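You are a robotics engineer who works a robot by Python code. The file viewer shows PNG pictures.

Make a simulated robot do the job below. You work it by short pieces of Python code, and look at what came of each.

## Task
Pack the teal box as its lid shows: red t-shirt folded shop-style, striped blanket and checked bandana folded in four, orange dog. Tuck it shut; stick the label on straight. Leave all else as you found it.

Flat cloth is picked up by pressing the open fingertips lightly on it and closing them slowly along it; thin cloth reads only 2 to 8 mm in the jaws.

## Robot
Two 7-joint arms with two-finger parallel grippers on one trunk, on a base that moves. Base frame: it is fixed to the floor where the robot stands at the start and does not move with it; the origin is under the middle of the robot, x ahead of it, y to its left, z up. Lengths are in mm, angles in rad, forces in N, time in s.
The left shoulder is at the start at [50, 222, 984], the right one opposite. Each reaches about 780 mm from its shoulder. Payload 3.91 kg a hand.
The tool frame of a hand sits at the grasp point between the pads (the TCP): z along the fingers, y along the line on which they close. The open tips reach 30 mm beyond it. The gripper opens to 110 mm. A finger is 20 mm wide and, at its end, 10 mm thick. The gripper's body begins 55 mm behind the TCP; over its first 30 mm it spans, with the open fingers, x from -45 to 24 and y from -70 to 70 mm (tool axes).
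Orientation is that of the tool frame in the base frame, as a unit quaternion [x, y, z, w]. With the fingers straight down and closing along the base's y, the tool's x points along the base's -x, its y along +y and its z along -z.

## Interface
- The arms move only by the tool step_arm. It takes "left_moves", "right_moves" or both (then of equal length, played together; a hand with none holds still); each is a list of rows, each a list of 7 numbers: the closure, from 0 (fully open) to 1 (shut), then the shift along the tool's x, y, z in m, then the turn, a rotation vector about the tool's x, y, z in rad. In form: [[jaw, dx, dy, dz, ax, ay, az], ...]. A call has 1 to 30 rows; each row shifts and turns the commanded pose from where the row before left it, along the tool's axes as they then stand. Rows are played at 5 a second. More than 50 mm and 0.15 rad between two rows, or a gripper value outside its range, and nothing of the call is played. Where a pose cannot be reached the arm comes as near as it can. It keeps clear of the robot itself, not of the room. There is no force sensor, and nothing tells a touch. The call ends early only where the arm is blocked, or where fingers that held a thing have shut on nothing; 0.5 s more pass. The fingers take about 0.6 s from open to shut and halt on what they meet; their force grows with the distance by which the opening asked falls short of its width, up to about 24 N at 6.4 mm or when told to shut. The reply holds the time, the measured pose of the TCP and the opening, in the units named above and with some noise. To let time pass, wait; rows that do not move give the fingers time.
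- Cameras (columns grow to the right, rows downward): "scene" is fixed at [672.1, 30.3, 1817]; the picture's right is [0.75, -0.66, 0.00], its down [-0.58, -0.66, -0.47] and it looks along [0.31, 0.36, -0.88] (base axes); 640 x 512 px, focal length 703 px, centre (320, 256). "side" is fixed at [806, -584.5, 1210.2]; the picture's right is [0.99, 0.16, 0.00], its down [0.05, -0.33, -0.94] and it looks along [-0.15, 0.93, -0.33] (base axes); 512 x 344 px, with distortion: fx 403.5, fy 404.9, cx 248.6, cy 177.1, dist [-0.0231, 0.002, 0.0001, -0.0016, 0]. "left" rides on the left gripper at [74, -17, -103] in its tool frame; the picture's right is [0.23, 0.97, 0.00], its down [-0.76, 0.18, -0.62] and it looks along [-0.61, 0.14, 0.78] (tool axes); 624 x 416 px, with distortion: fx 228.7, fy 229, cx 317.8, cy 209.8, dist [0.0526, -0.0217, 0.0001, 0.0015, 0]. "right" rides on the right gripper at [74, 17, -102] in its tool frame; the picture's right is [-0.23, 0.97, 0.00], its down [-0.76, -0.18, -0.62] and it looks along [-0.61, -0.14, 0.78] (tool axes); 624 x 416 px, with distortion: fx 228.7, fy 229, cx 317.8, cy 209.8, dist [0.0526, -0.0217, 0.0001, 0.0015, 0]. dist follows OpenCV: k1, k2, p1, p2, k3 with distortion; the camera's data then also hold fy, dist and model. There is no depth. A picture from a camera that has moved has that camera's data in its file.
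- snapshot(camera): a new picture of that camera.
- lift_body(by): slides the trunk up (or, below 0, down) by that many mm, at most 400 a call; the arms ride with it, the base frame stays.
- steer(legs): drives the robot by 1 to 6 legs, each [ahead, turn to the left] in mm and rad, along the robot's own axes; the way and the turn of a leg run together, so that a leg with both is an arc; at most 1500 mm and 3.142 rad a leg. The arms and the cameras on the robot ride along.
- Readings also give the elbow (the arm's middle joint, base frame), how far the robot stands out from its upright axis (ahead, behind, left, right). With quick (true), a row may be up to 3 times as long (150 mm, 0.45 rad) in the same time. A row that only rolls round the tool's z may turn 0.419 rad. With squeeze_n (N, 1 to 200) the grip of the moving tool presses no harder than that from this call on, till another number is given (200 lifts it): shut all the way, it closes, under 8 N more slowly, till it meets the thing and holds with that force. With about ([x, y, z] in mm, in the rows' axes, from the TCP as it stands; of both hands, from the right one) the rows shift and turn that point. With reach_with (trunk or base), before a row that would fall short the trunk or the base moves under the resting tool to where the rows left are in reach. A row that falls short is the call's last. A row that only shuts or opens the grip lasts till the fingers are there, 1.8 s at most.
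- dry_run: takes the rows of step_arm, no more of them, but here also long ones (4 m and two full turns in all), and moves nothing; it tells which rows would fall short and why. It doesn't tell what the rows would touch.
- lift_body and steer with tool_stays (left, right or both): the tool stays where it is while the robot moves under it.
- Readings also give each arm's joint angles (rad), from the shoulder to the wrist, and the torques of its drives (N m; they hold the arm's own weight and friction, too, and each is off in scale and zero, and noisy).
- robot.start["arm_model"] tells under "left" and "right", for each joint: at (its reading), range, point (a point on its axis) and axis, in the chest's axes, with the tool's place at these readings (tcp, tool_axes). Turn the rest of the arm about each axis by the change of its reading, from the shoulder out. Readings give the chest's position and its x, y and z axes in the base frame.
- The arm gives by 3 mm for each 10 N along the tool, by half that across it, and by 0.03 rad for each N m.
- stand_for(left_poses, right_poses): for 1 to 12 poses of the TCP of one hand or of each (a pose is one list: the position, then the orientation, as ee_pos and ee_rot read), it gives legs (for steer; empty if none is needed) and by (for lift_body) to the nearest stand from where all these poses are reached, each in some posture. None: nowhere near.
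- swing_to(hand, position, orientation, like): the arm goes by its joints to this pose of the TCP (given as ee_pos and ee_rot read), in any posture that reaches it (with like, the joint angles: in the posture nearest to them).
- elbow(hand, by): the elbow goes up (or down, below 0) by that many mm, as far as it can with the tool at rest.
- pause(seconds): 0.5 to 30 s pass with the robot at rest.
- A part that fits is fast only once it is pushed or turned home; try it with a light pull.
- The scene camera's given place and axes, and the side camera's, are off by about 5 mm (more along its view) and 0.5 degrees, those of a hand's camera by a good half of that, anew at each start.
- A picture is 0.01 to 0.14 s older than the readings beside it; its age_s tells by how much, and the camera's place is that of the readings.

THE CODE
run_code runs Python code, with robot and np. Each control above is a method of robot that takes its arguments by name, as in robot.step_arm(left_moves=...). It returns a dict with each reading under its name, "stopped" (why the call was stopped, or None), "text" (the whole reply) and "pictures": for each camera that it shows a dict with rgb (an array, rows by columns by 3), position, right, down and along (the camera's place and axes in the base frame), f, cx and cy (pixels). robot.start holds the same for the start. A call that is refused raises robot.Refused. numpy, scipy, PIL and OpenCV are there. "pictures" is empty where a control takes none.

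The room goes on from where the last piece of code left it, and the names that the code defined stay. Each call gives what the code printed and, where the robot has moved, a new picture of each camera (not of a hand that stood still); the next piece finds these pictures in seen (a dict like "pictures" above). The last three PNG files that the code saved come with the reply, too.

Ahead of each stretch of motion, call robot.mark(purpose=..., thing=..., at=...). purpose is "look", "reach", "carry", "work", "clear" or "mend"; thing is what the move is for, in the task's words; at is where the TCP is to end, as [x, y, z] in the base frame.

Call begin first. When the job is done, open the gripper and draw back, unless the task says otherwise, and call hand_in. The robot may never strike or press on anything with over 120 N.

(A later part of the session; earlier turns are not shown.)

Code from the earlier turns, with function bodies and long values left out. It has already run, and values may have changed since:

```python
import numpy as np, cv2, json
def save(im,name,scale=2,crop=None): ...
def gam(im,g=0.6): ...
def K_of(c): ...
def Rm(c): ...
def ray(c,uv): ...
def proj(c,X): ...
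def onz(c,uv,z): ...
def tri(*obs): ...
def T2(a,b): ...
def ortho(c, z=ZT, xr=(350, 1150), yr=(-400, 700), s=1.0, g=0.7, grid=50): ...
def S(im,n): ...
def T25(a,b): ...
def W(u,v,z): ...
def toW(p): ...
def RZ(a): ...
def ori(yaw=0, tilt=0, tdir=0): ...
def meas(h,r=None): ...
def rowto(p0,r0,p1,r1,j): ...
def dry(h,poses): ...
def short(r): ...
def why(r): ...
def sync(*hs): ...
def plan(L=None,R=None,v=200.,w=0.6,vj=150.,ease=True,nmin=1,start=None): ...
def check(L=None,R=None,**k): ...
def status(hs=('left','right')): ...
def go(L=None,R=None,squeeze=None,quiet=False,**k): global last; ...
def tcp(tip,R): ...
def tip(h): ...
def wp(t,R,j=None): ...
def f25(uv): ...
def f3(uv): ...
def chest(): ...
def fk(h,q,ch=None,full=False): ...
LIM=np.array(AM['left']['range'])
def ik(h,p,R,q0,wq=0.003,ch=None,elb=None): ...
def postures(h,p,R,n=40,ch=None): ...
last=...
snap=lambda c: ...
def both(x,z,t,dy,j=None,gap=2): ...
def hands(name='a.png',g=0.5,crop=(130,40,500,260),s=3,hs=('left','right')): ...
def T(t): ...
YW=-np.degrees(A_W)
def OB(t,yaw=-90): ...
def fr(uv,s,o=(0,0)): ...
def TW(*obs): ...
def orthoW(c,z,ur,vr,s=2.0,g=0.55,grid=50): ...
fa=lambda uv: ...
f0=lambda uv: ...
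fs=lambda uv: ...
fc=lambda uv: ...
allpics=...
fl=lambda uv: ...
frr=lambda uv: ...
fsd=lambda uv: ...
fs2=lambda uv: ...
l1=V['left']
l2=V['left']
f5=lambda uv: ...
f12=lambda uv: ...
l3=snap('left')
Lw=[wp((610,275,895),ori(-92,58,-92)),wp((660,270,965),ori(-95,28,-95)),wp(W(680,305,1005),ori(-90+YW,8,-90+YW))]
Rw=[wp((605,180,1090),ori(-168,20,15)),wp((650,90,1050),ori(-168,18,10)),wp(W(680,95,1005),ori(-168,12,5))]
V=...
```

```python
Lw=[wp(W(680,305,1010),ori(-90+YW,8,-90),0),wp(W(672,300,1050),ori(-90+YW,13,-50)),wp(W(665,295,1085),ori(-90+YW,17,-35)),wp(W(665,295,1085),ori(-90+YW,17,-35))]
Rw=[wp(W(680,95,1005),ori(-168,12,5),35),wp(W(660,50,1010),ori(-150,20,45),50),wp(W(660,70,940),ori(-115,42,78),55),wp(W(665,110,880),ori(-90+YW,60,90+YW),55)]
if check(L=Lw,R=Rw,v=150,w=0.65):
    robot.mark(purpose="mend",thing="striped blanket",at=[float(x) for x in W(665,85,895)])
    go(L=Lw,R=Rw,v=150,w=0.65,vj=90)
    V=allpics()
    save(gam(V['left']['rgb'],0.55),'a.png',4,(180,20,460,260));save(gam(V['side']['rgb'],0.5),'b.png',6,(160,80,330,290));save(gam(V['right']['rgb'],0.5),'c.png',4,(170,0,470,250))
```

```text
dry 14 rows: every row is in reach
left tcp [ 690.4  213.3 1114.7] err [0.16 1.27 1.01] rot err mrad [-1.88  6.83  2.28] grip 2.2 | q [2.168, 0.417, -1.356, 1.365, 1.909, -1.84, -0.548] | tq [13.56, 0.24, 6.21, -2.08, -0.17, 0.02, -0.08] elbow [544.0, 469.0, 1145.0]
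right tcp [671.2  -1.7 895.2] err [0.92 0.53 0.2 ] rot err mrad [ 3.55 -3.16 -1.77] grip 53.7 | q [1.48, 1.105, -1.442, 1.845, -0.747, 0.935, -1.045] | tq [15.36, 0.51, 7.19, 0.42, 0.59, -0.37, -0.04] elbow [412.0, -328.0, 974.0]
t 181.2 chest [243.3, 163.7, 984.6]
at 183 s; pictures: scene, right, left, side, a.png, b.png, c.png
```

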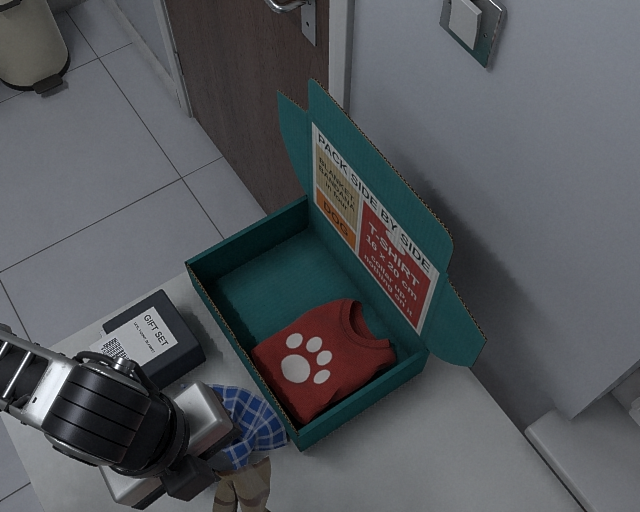

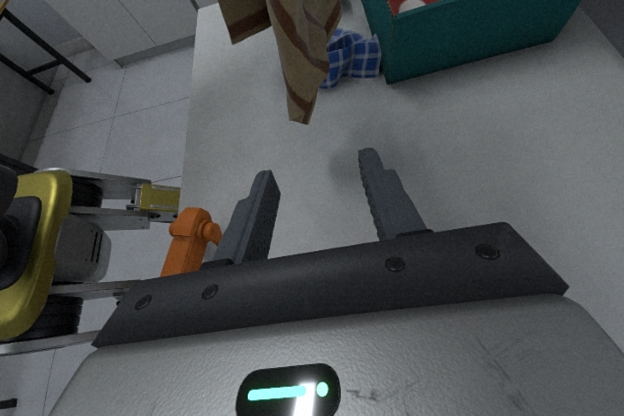

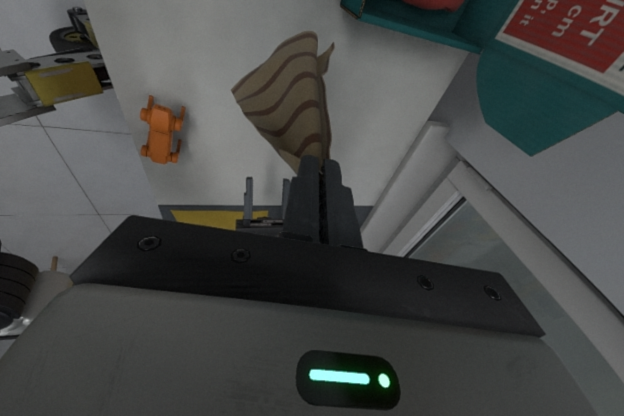

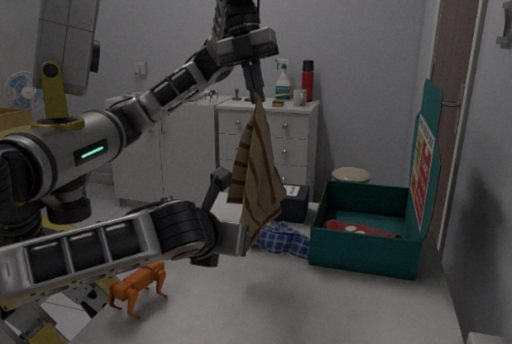

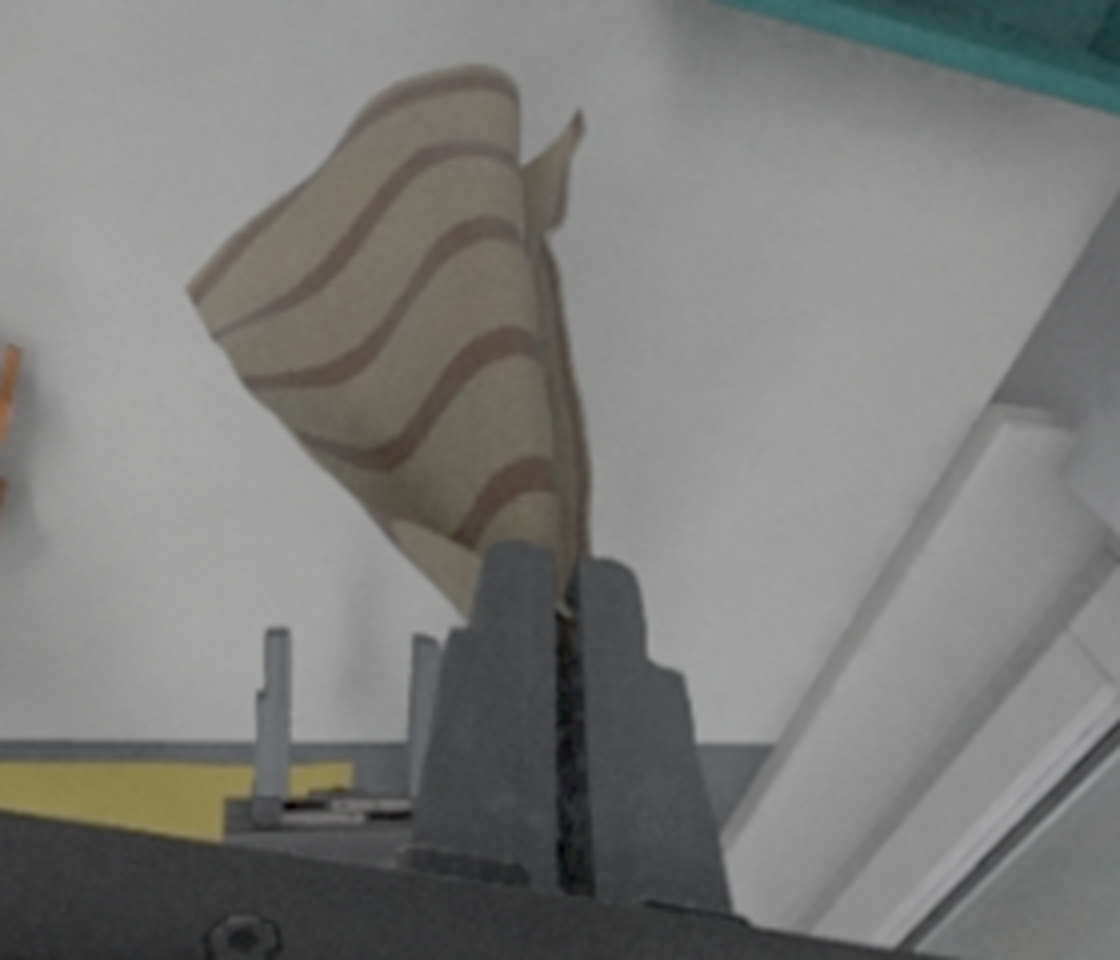

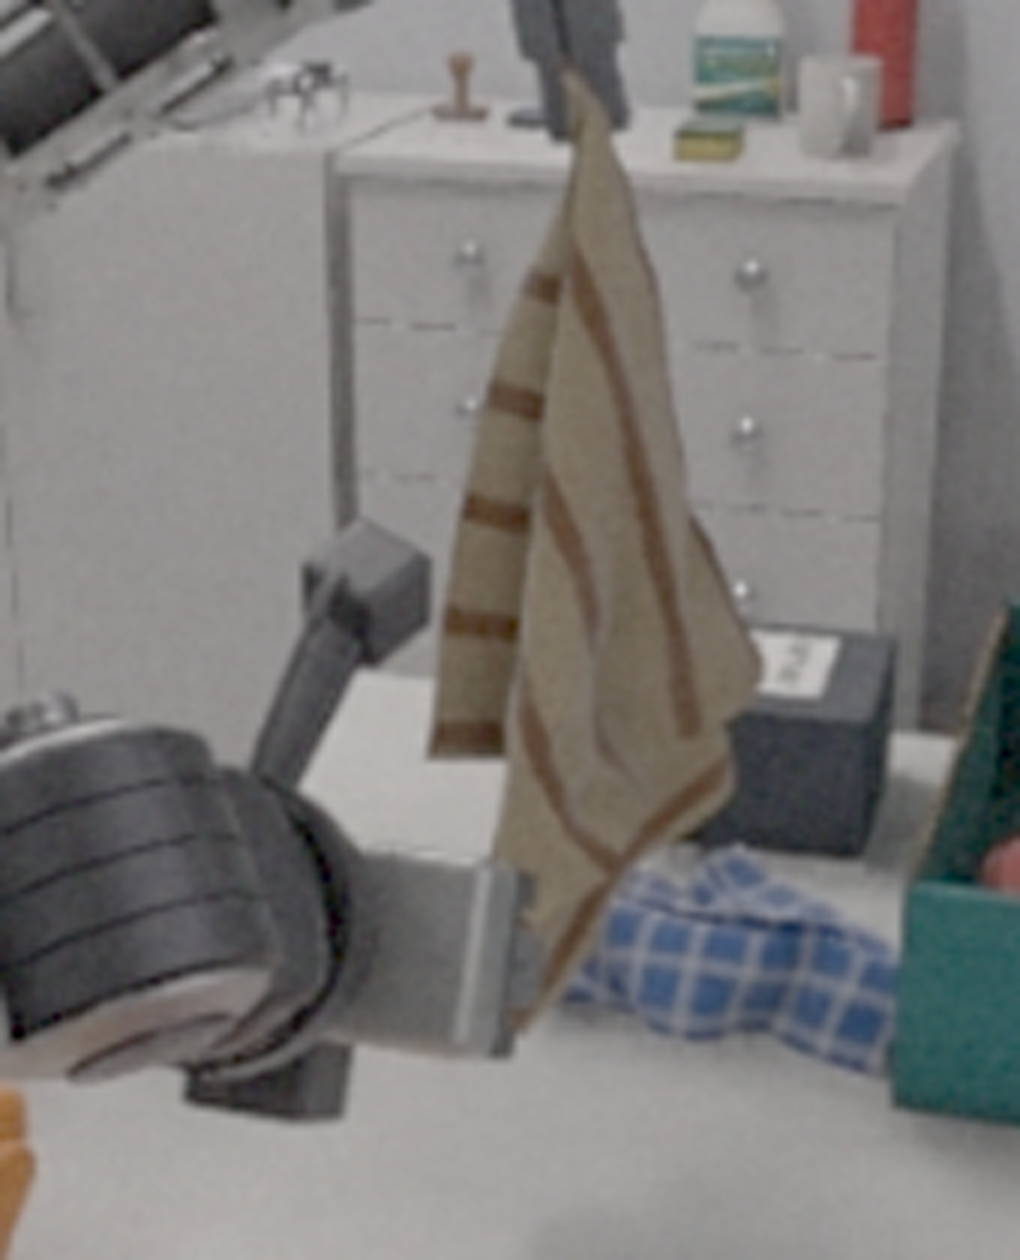

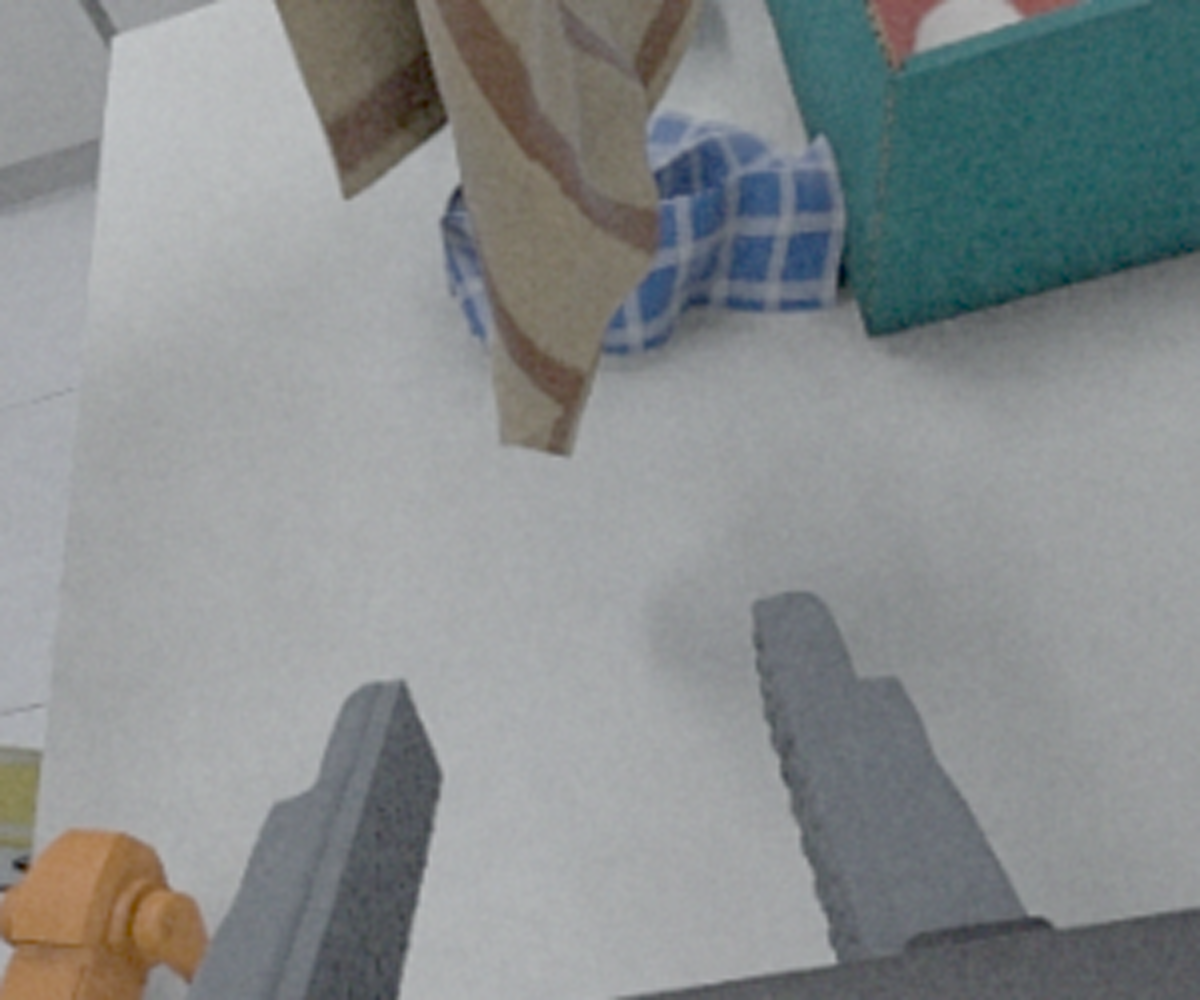

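```python
import inspect
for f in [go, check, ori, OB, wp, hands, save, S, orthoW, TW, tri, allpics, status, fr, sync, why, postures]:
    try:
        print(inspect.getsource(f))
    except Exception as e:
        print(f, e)
status()
V=allpics()
print(type(V))
```

```text
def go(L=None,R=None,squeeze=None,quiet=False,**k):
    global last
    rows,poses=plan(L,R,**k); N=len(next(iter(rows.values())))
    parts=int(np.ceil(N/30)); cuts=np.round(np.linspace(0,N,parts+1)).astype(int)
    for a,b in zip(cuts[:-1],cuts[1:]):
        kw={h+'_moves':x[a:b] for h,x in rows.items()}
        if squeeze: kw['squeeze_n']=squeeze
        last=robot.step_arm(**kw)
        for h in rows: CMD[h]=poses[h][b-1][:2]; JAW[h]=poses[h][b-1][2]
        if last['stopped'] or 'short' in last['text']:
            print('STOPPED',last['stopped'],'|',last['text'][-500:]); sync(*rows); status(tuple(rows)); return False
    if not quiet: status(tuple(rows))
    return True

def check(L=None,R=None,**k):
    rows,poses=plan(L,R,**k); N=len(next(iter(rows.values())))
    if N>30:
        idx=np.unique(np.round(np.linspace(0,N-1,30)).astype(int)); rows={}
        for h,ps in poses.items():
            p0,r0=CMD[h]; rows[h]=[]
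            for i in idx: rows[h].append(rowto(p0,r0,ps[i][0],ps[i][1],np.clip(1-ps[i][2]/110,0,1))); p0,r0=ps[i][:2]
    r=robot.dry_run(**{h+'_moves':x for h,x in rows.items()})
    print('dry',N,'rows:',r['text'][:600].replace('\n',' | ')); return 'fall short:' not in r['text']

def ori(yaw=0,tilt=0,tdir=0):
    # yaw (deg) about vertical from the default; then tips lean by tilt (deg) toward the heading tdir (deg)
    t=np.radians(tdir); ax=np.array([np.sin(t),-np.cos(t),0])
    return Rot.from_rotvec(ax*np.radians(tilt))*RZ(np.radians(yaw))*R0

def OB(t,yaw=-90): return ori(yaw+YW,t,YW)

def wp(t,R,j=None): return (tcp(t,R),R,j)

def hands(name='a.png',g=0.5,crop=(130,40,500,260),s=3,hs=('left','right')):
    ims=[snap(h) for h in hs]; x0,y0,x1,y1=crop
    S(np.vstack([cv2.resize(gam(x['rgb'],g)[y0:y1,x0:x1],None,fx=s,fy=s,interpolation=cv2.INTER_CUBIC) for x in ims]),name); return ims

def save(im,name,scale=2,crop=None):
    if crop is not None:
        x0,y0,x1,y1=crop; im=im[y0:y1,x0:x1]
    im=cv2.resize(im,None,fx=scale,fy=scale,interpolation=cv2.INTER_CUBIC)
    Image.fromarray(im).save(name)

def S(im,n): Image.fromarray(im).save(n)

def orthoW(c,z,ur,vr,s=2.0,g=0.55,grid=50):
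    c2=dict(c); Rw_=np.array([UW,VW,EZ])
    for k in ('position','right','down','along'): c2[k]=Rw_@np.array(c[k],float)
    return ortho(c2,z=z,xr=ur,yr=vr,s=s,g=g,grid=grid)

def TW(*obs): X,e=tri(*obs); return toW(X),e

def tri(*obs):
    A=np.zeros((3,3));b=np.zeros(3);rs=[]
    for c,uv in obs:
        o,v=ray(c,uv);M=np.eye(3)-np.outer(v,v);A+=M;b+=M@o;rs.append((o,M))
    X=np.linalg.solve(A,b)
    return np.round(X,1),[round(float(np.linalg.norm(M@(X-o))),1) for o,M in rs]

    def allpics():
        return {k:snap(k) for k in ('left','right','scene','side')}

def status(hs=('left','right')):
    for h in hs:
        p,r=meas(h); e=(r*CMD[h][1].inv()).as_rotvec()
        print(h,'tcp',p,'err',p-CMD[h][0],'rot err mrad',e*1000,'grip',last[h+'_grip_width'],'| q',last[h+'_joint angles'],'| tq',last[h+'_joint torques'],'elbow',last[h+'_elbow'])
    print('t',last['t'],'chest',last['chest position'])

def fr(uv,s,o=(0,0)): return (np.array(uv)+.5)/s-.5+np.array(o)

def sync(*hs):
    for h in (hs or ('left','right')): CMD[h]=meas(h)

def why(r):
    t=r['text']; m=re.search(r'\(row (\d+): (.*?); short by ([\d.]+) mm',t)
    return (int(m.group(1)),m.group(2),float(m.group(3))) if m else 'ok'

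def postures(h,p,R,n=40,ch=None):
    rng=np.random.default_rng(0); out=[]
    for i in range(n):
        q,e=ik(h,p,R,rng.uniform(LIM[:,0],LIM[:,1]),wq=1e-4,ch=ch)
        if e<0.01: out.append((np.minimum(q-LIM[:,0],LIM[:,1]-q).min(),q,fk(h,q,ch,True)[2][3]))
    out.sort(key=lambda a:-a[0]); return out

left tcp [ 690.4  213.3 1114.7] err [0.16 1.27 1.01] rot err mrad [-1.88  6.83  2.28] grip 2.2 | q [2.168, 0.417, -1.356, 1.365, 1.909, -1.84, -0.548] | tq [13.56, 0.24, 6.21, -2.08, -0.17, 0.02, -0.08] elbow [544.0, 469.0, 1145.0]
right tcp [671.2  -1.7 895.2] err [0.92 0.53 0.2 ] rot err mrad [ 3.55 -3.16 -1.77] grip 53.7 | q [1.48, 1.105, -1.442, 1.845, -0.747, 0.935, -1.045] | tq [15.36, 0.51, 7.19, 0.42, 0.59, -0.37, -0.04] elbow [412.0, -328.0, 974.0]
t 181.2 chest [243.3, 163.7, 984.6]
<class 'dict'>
at 189 s; pictures: none, as the robot has not moved
```

```python
S(np.vstack([cv2.resize(gam(V[h]['rgb'],0.6),None,fx=2,fy=2,interpolation=cv2.INTER_CUBIC) for h in ('left','right')]),'a.png')
save(gam(V['side']['rgb'],0.6),'b.png',3)
save(gam(V['scene']['rgb'],0.6),'c.png',2)
print(TW((V['left'],(226,91.5)),(V['side'],(231,205.5)),(V['right'],(256,49))))
print(TW((V['left'],(325,47)),(V['side'],(287,190))))
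```

```text
(array([613.92, 253.28, 876.4 ]), [11.8, 2.5, 9.5])
(array([715.19, 325.31, 893.3 ]), [4.3, 4.3])
at 189 s; pictures: a.png, b.png, c.png
```

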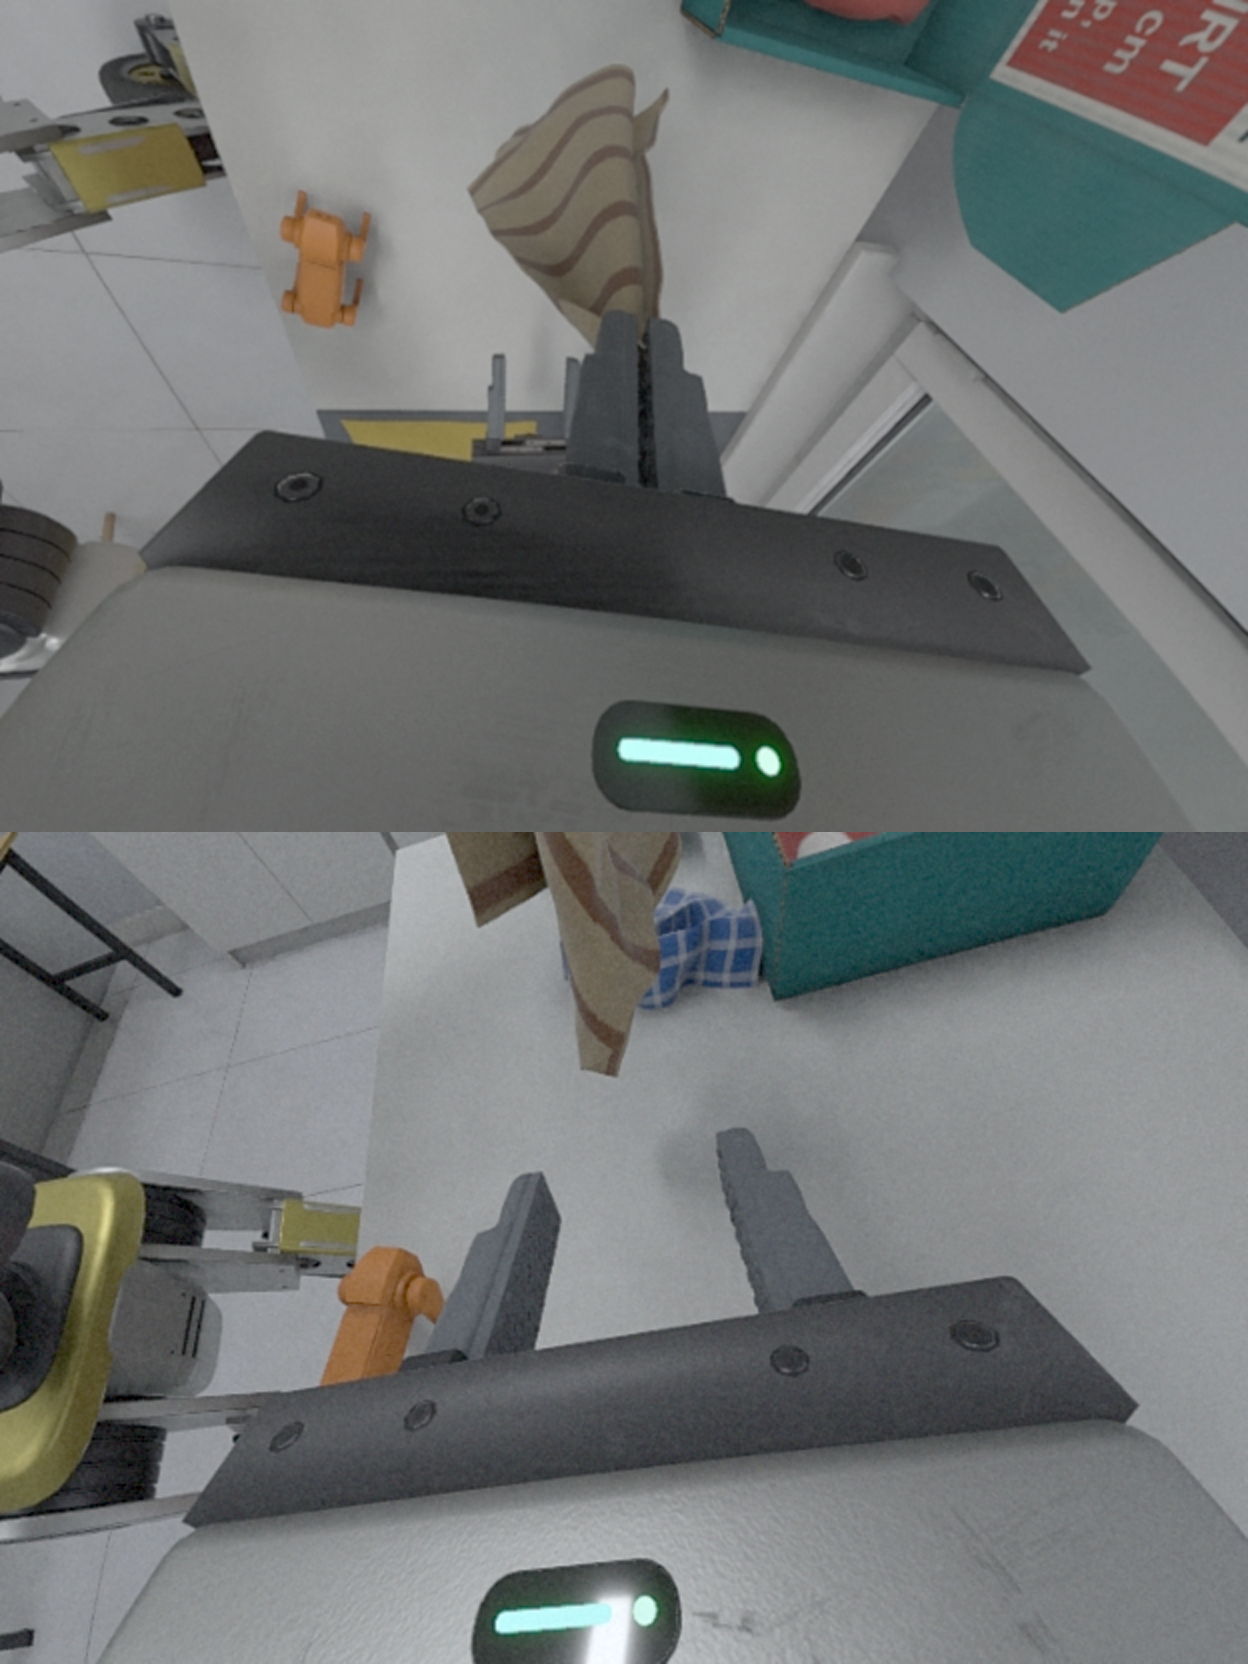

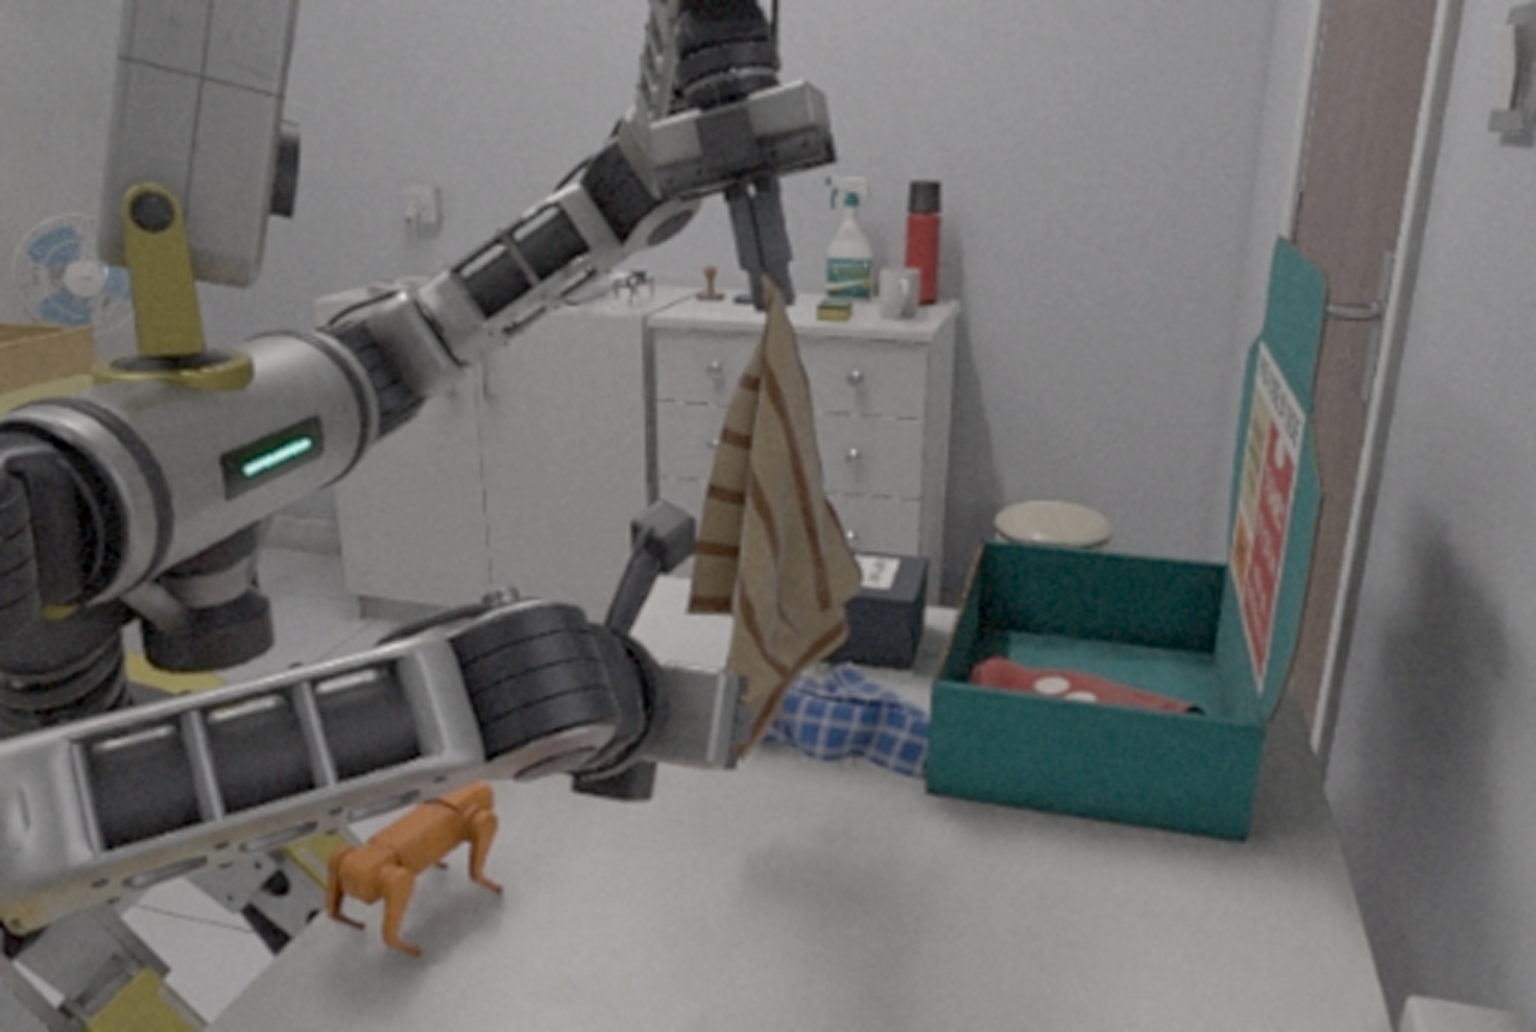

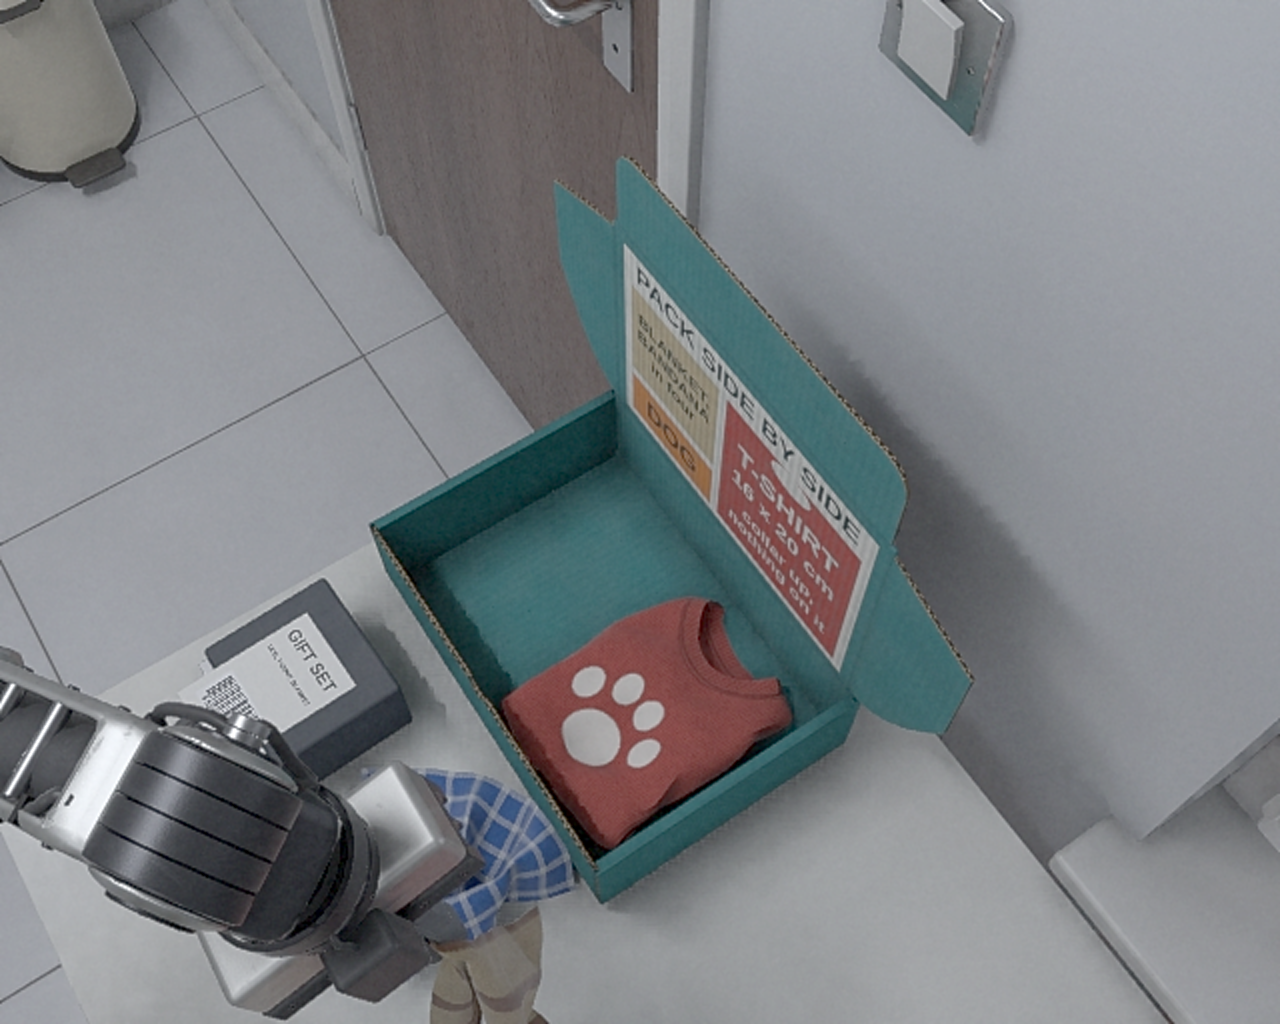

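```python
V=allpics()
save(gam(V['left']['rgb'],0.5),'a.png',7,(210,10,370,190))
save(gam(V['right']['rgb'],0.5),'b.png',7,(200,0,380,140))
save(gam(V['side']['rgb'],0.5),'c.png',7,(200,80,320,270))
```

```text
at 189 s; pictures: a.png, b.png, c.png
```

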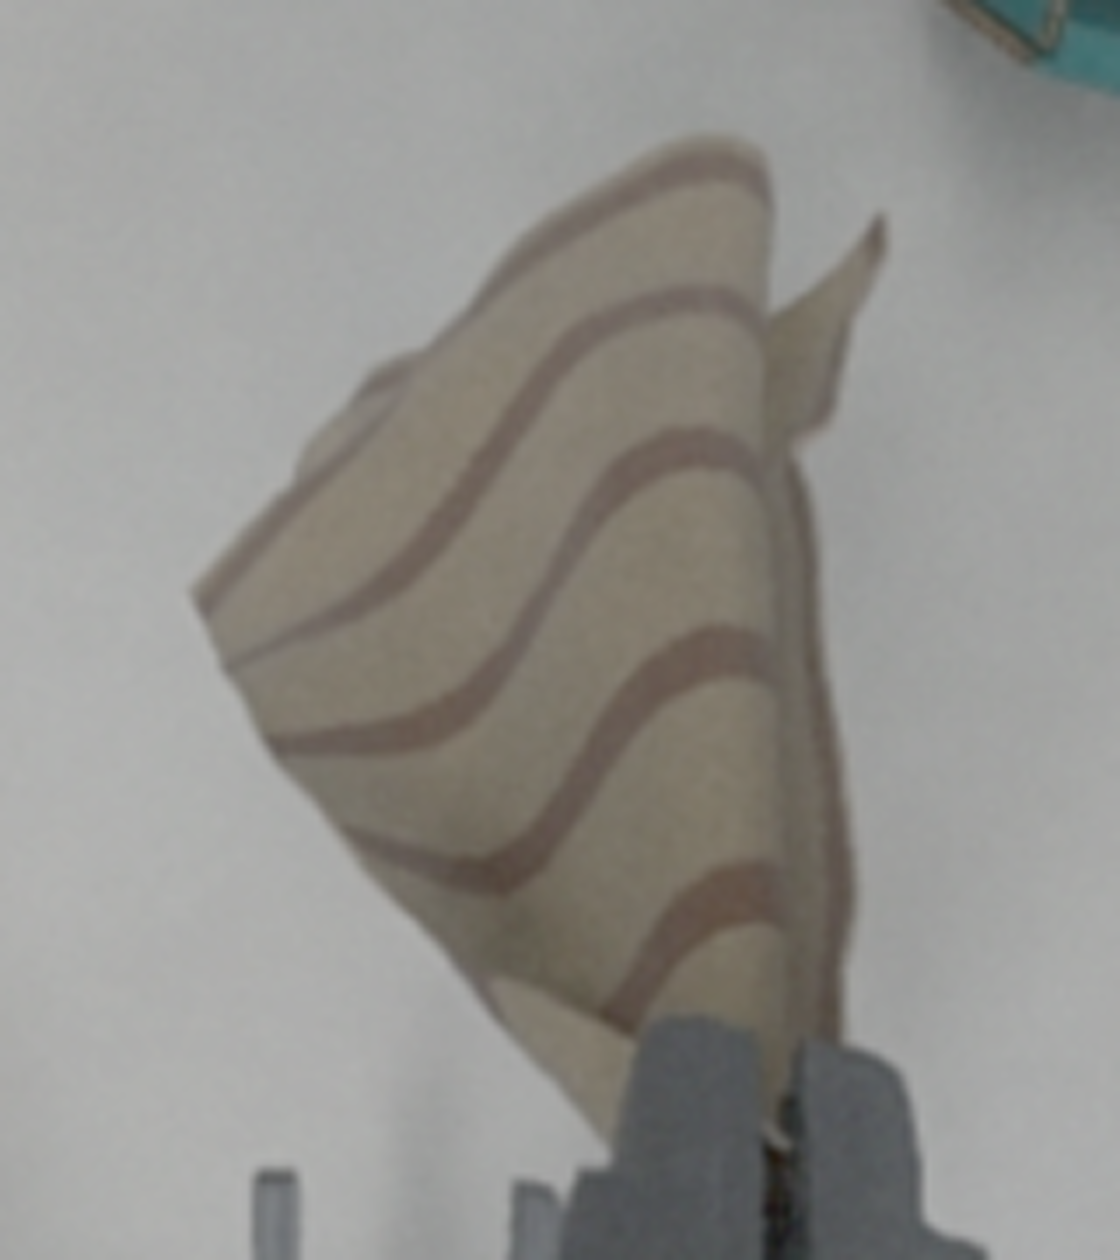

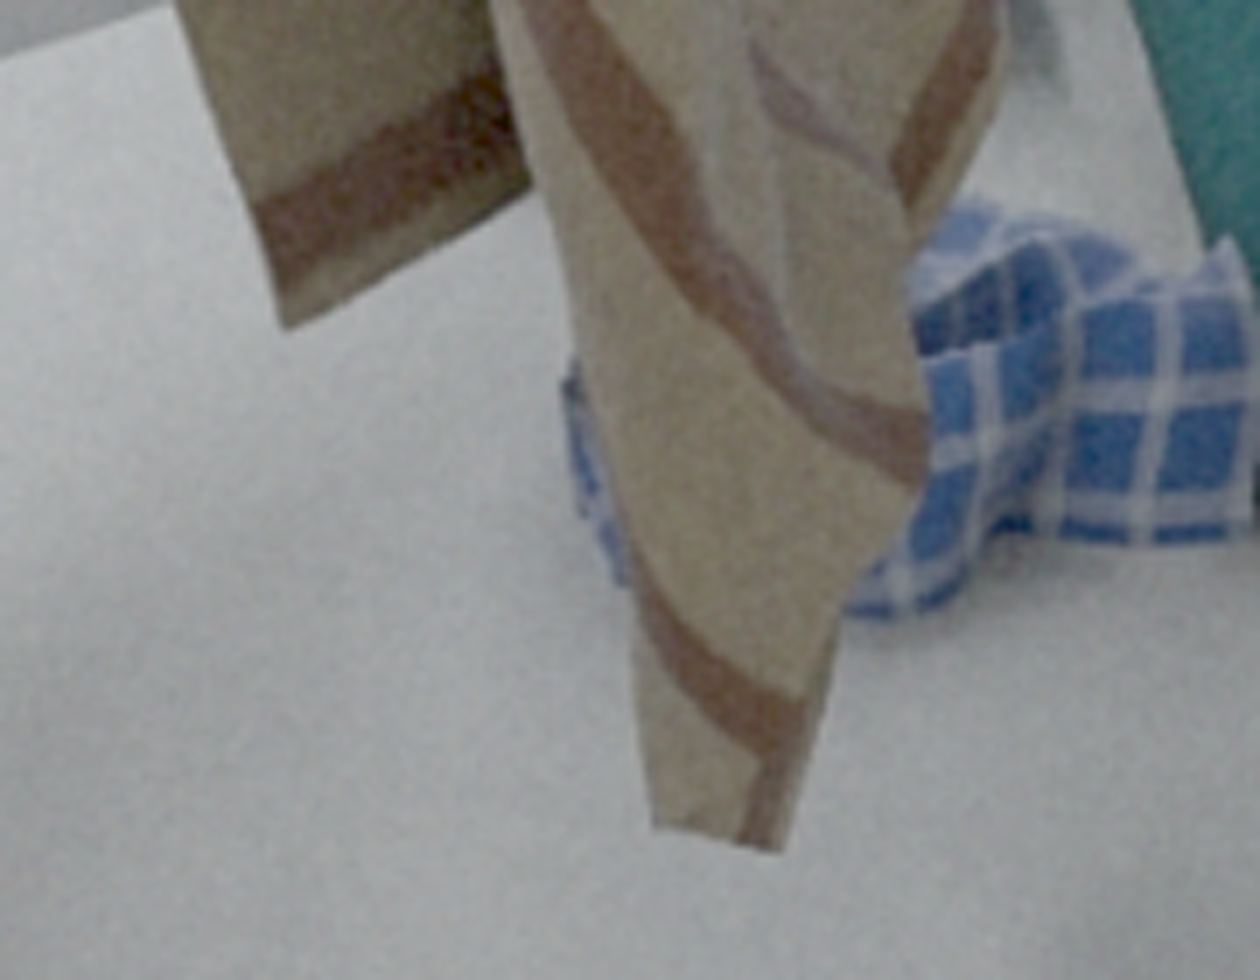

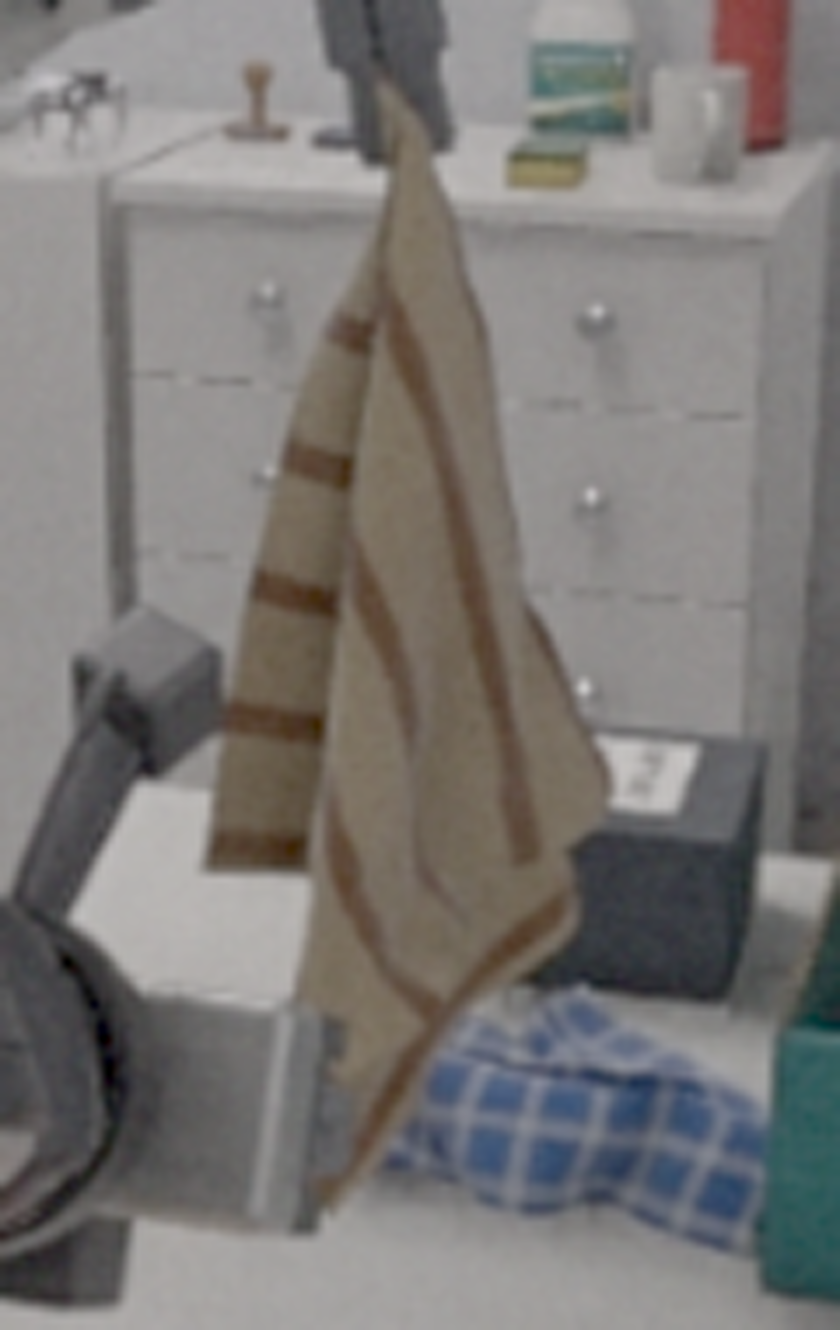

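```python
oL=(210,10);oR=(200,0);oS=(200,80)
Bl=fr((193,597),7,oL);Br=fr((285,331),7,oR);Bs=fr((207,868),7,oS)
print('B all',TW((V['left'],Bl),(V['side'],Bs),(V['right'],Br)))
print('B LR',TW((V['left'],Bl),(V['right'],Br)))
print('B LS',TW((V['left'],Bl),(V['side'],Bs)))
print('B RS',TW((V['right'],Br),(V['side'],Bs)))
# stripe ends along the C-B edge
for l,s in [((225,667),(220,716)),((270,743),(252,588)),((345,830),(285,458)),((480,990),(328,330))]:
    print(TW((V['left'],fr(l,7,oL)),(V['side'],fr(s,7,oS))))
print('D',TW((V['left'],fr((883,215),7,oL)),(V['side'],fr((612,800),7,oS))))
print('A',TW((V['right'],fr((785,853),7,oR)),(V['side'],fr((325,1212),7,oS))))
# bottom edge B->A : points
for p in [(400,265),(530,190)]:
    o,v=ray(V['right'],fr(p,7,oR)); print(p,[np.round(toW(o+v*(z-o[2])/v[2])) for z in (880,875,870,860,850)])
print(toW(tip('left')),toW(tip('right')))
```

```text
B all (array([613.68, 250.43, 882.4 ]), [1.9, 1.6, 2.4])
B LR (array([613.9 , 251.06, 883.9 ]), [1.8, 1.8])
B LS (array([614.57, 249.84, 880.9 ]), [1.1, 1.1])
B RS (array([602.87, 279.38, 867.5 ]), [0.0, 0.0])
(array([617.97, 258.55, 925.7 ]), [2.6, 2.6])
(array([624.61, 266.47, 963.2 ]), [1.6, 1.6])
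(array([ 632.33,  275.33, 1000.5 ]), [1.8, 1.8])
(array([ 644.84,  278.47, 1038.1 ]), [2.2, 2.2])
D (array([721.46, 330.66, 884.8 ]), [2.9, 2.9])
A (array([650.31, 256.49, 769.2 ]), [2.6, 2.6])
(400, 265) [array([626., 264., 880.]), array([624., 273., 875.]), array([622., 282., 870.]), array([617., 299., 860.]), array([613., 317., 850.])]
(530, 190) [array([644., 271., 880.]), array([643., 280., 875.]), array([641., 289., 870.]), array([638., 308., 860.]), array([636., 326., 850.])]
[ 664.82  296.22 1085.97] [665.93 110.7  880.3 ]
at 189 s; pictures: none, as the robot has not moved
```

```python
for p in [(300,490),(420,355),(520,240),(700,135)]:
    o,v=ray(V['left'],fr(p,7,oL)); print(p,[np.round(toW(o+v*(z-o[2])/v[2])) for z in (878,872,866,860)])
Bw=np.array([614,250.5,883.]); hd=68
dW=np.array([np.cos(np.radians(hd)),np.sin(np.radians(hd)),0])
RB=ori(hd-180+YW,86,hd+YW)
pre=W(*(Bw-38*dW+[0,0,10])); gr=W(*(Bw+23*dW+[0,0,8]))
print(check(R=[wp(pre,RB,34),wp(gr,RB,34)]))
q,e=ik('right',tcp(gr,RB),RB,np.array(last['right_joint angles'])); print(np.round(q,2),e,fk('right',q,None,True)[2])
print(LIM)
# final stretch pose for both
for yawL,tl in [(82,30),(82,20),(70,25),(60,25)]:
    RL=ori(yawL+YW,tl,-90+YW)
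    ps=postures('left',tcp(W(650,300,990),RL),RL,n=20)
    print(yawL,tl,[(round(m,2),np.round(q,2),np.round(el)) for m,q,el in ps[:2]])
```

```text
(300, 490) [array([634., 271., 878.]), array([634., 268., 872.]), array([634., 266., 866.]), array([635., 264., 860.])]
(420, 355) [array([652., 295., 878.]), array([653., 293., 872.]), array([654., 292., 866.]), array([654., 290., 860.])]
(520, 240) [array([667., 315., 878.]), array([668., 313., 872.]), array([669., 312., 866.]), array([670., 310., 860.])]
(700, 135) [array([693., 334., 878.]), array([695., 333., 872.]), array([696., 332., 866.]), array([698., 331., 860.])]
dry 8 rows: every row is in reach
True
[ 1.47  0.81 -1.77  2.27 -0.47 -0.37 -1.29] 3.259392469451566e-05 [array([282.55,   2.89, 984.62]), array([278.21, -61.36, 984.62]), array([ 334.7 , -130.26,  978.33]), array([ 481.  , -278.44,  958.08]), array([ 514.37, -192.5 ,  938.42]), array([544.65,  -1.71, 906.32]), array([571.57,  46.09, 902.5 ])]
[[-1.15  2.97]
 [-0.4   2.57]
 [-2.57  2.57]
 [ 0.03  2.51]
 [-2.86  2.86]
 [-2.01  2.01]
 [-3.    3.  ]]
82 30 [(np.float64(0.64), array([ 2.28,  0.67, -1.93,  1.58, -0.65,  1.31, -0.95]), array([ 510.,  538., 1139.])), (np.float64(0.5), array([ 1.95,  0.7 , -1.45,  1.58, -0.94,  1.5 , -0.76]), array([ 543.,  543., 1075.]))]
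82 20 [(np.float64(0.5), array([ 2.26,  0.58, -1.85,  1.54,  2.36, -1.45,  2.29]), array([ 521.,  515., 1146.])), (np.float64(0.46), array([ 2.43,  0.52, -2.11,  1.53, -0.59,  1.35, -0.98]), array([ 499.,  502., 1180.]))]
70 25 [(np.float64(0.48), array([ 2.02,  0.65, -1.53,  1.56,  2.2 , -1.53,  2.17]), array([ 542.,  531., 1094.])), (np.float64(0.38), array([ 1.89,  0.64, -1.34,  1.56, -1.05,  1.62, -0.91]), array([ 555.,  527., 1068.]))]
60 25 [(np.float64(0.39), array([ 1.9 ,  0.64, -1.34,  1.56, -1.04,  1.62, -1.09]), array([ 555.,  528., 1069.])), (np.float64(0.33), array([ 1.82,  0.62, -1.23,  1.56,  2.03, -1.68,  2.09]), array([ 562.,  523., 1053.]))]
at 189 s; pictures: scene, side
```

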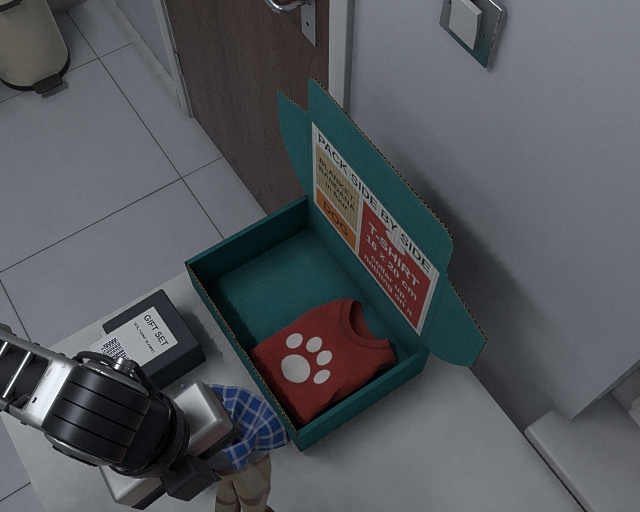

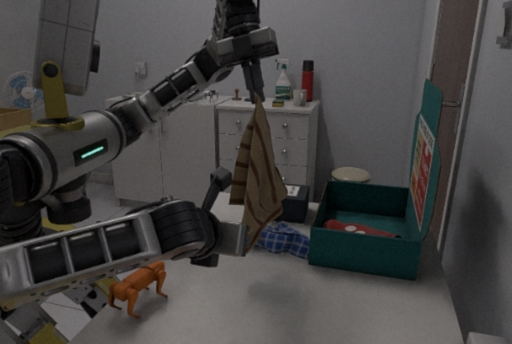

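```python
hd=60
dW=np.array([np.cos(np.radians(hd)),np.sin(np.radians(hd)),0]); nW=np.array([dW[1],-dW[0],0])
RB=ori(hd-180+YW,84,hd+YW)
pre=W(*(Bw-26*dW+[0,0,12])); gr=W(*(Bw+23*dW+1.5*nW+[0,0,8]))
if check(R=[wp(pre,RB,30),wp(gr,RB,30)]):
    robot.mark(purpose='reach',thing='striped blanket, second corner',at=[float(x) for x in tcp(gr,RB)])
    go(R=[wp(pre,RB,30)],v=150,w=0.55)
    V=allpics()
    S(np.vstack([cv2.resize(gam(V[h]['rgb'],0.5)[0:250,150:470],None,fx=3.5,fy=3.5,interpolation=cv2.INTER_CUBIC) for h in ('left','right')]),'a.png')
    save(gam(V['side']['rgb'],0.5),'c.png',6,(160,80,320,270))
```

```text
dry 8 rows: every row is in reach
right tcp [607.2 125.4 897.8] err [-0.02  0.33 -0.34] rot err mrad [ 1.34 -6.18  2.98] grip 31.3 | q [2.049, 0.733, -2.407, 2.48, -0.693, -0.78, -0.824] | tq [14.12, -0.52, 5.17, 0.67, -0.55, -0.5, -0.05] elbow [476.0, -264.0, 1077.0]
t 191.1 chest [243.3, 163.7, 984.5]
at 191 s; pictures: scene, right, side, a.png, c.png
```

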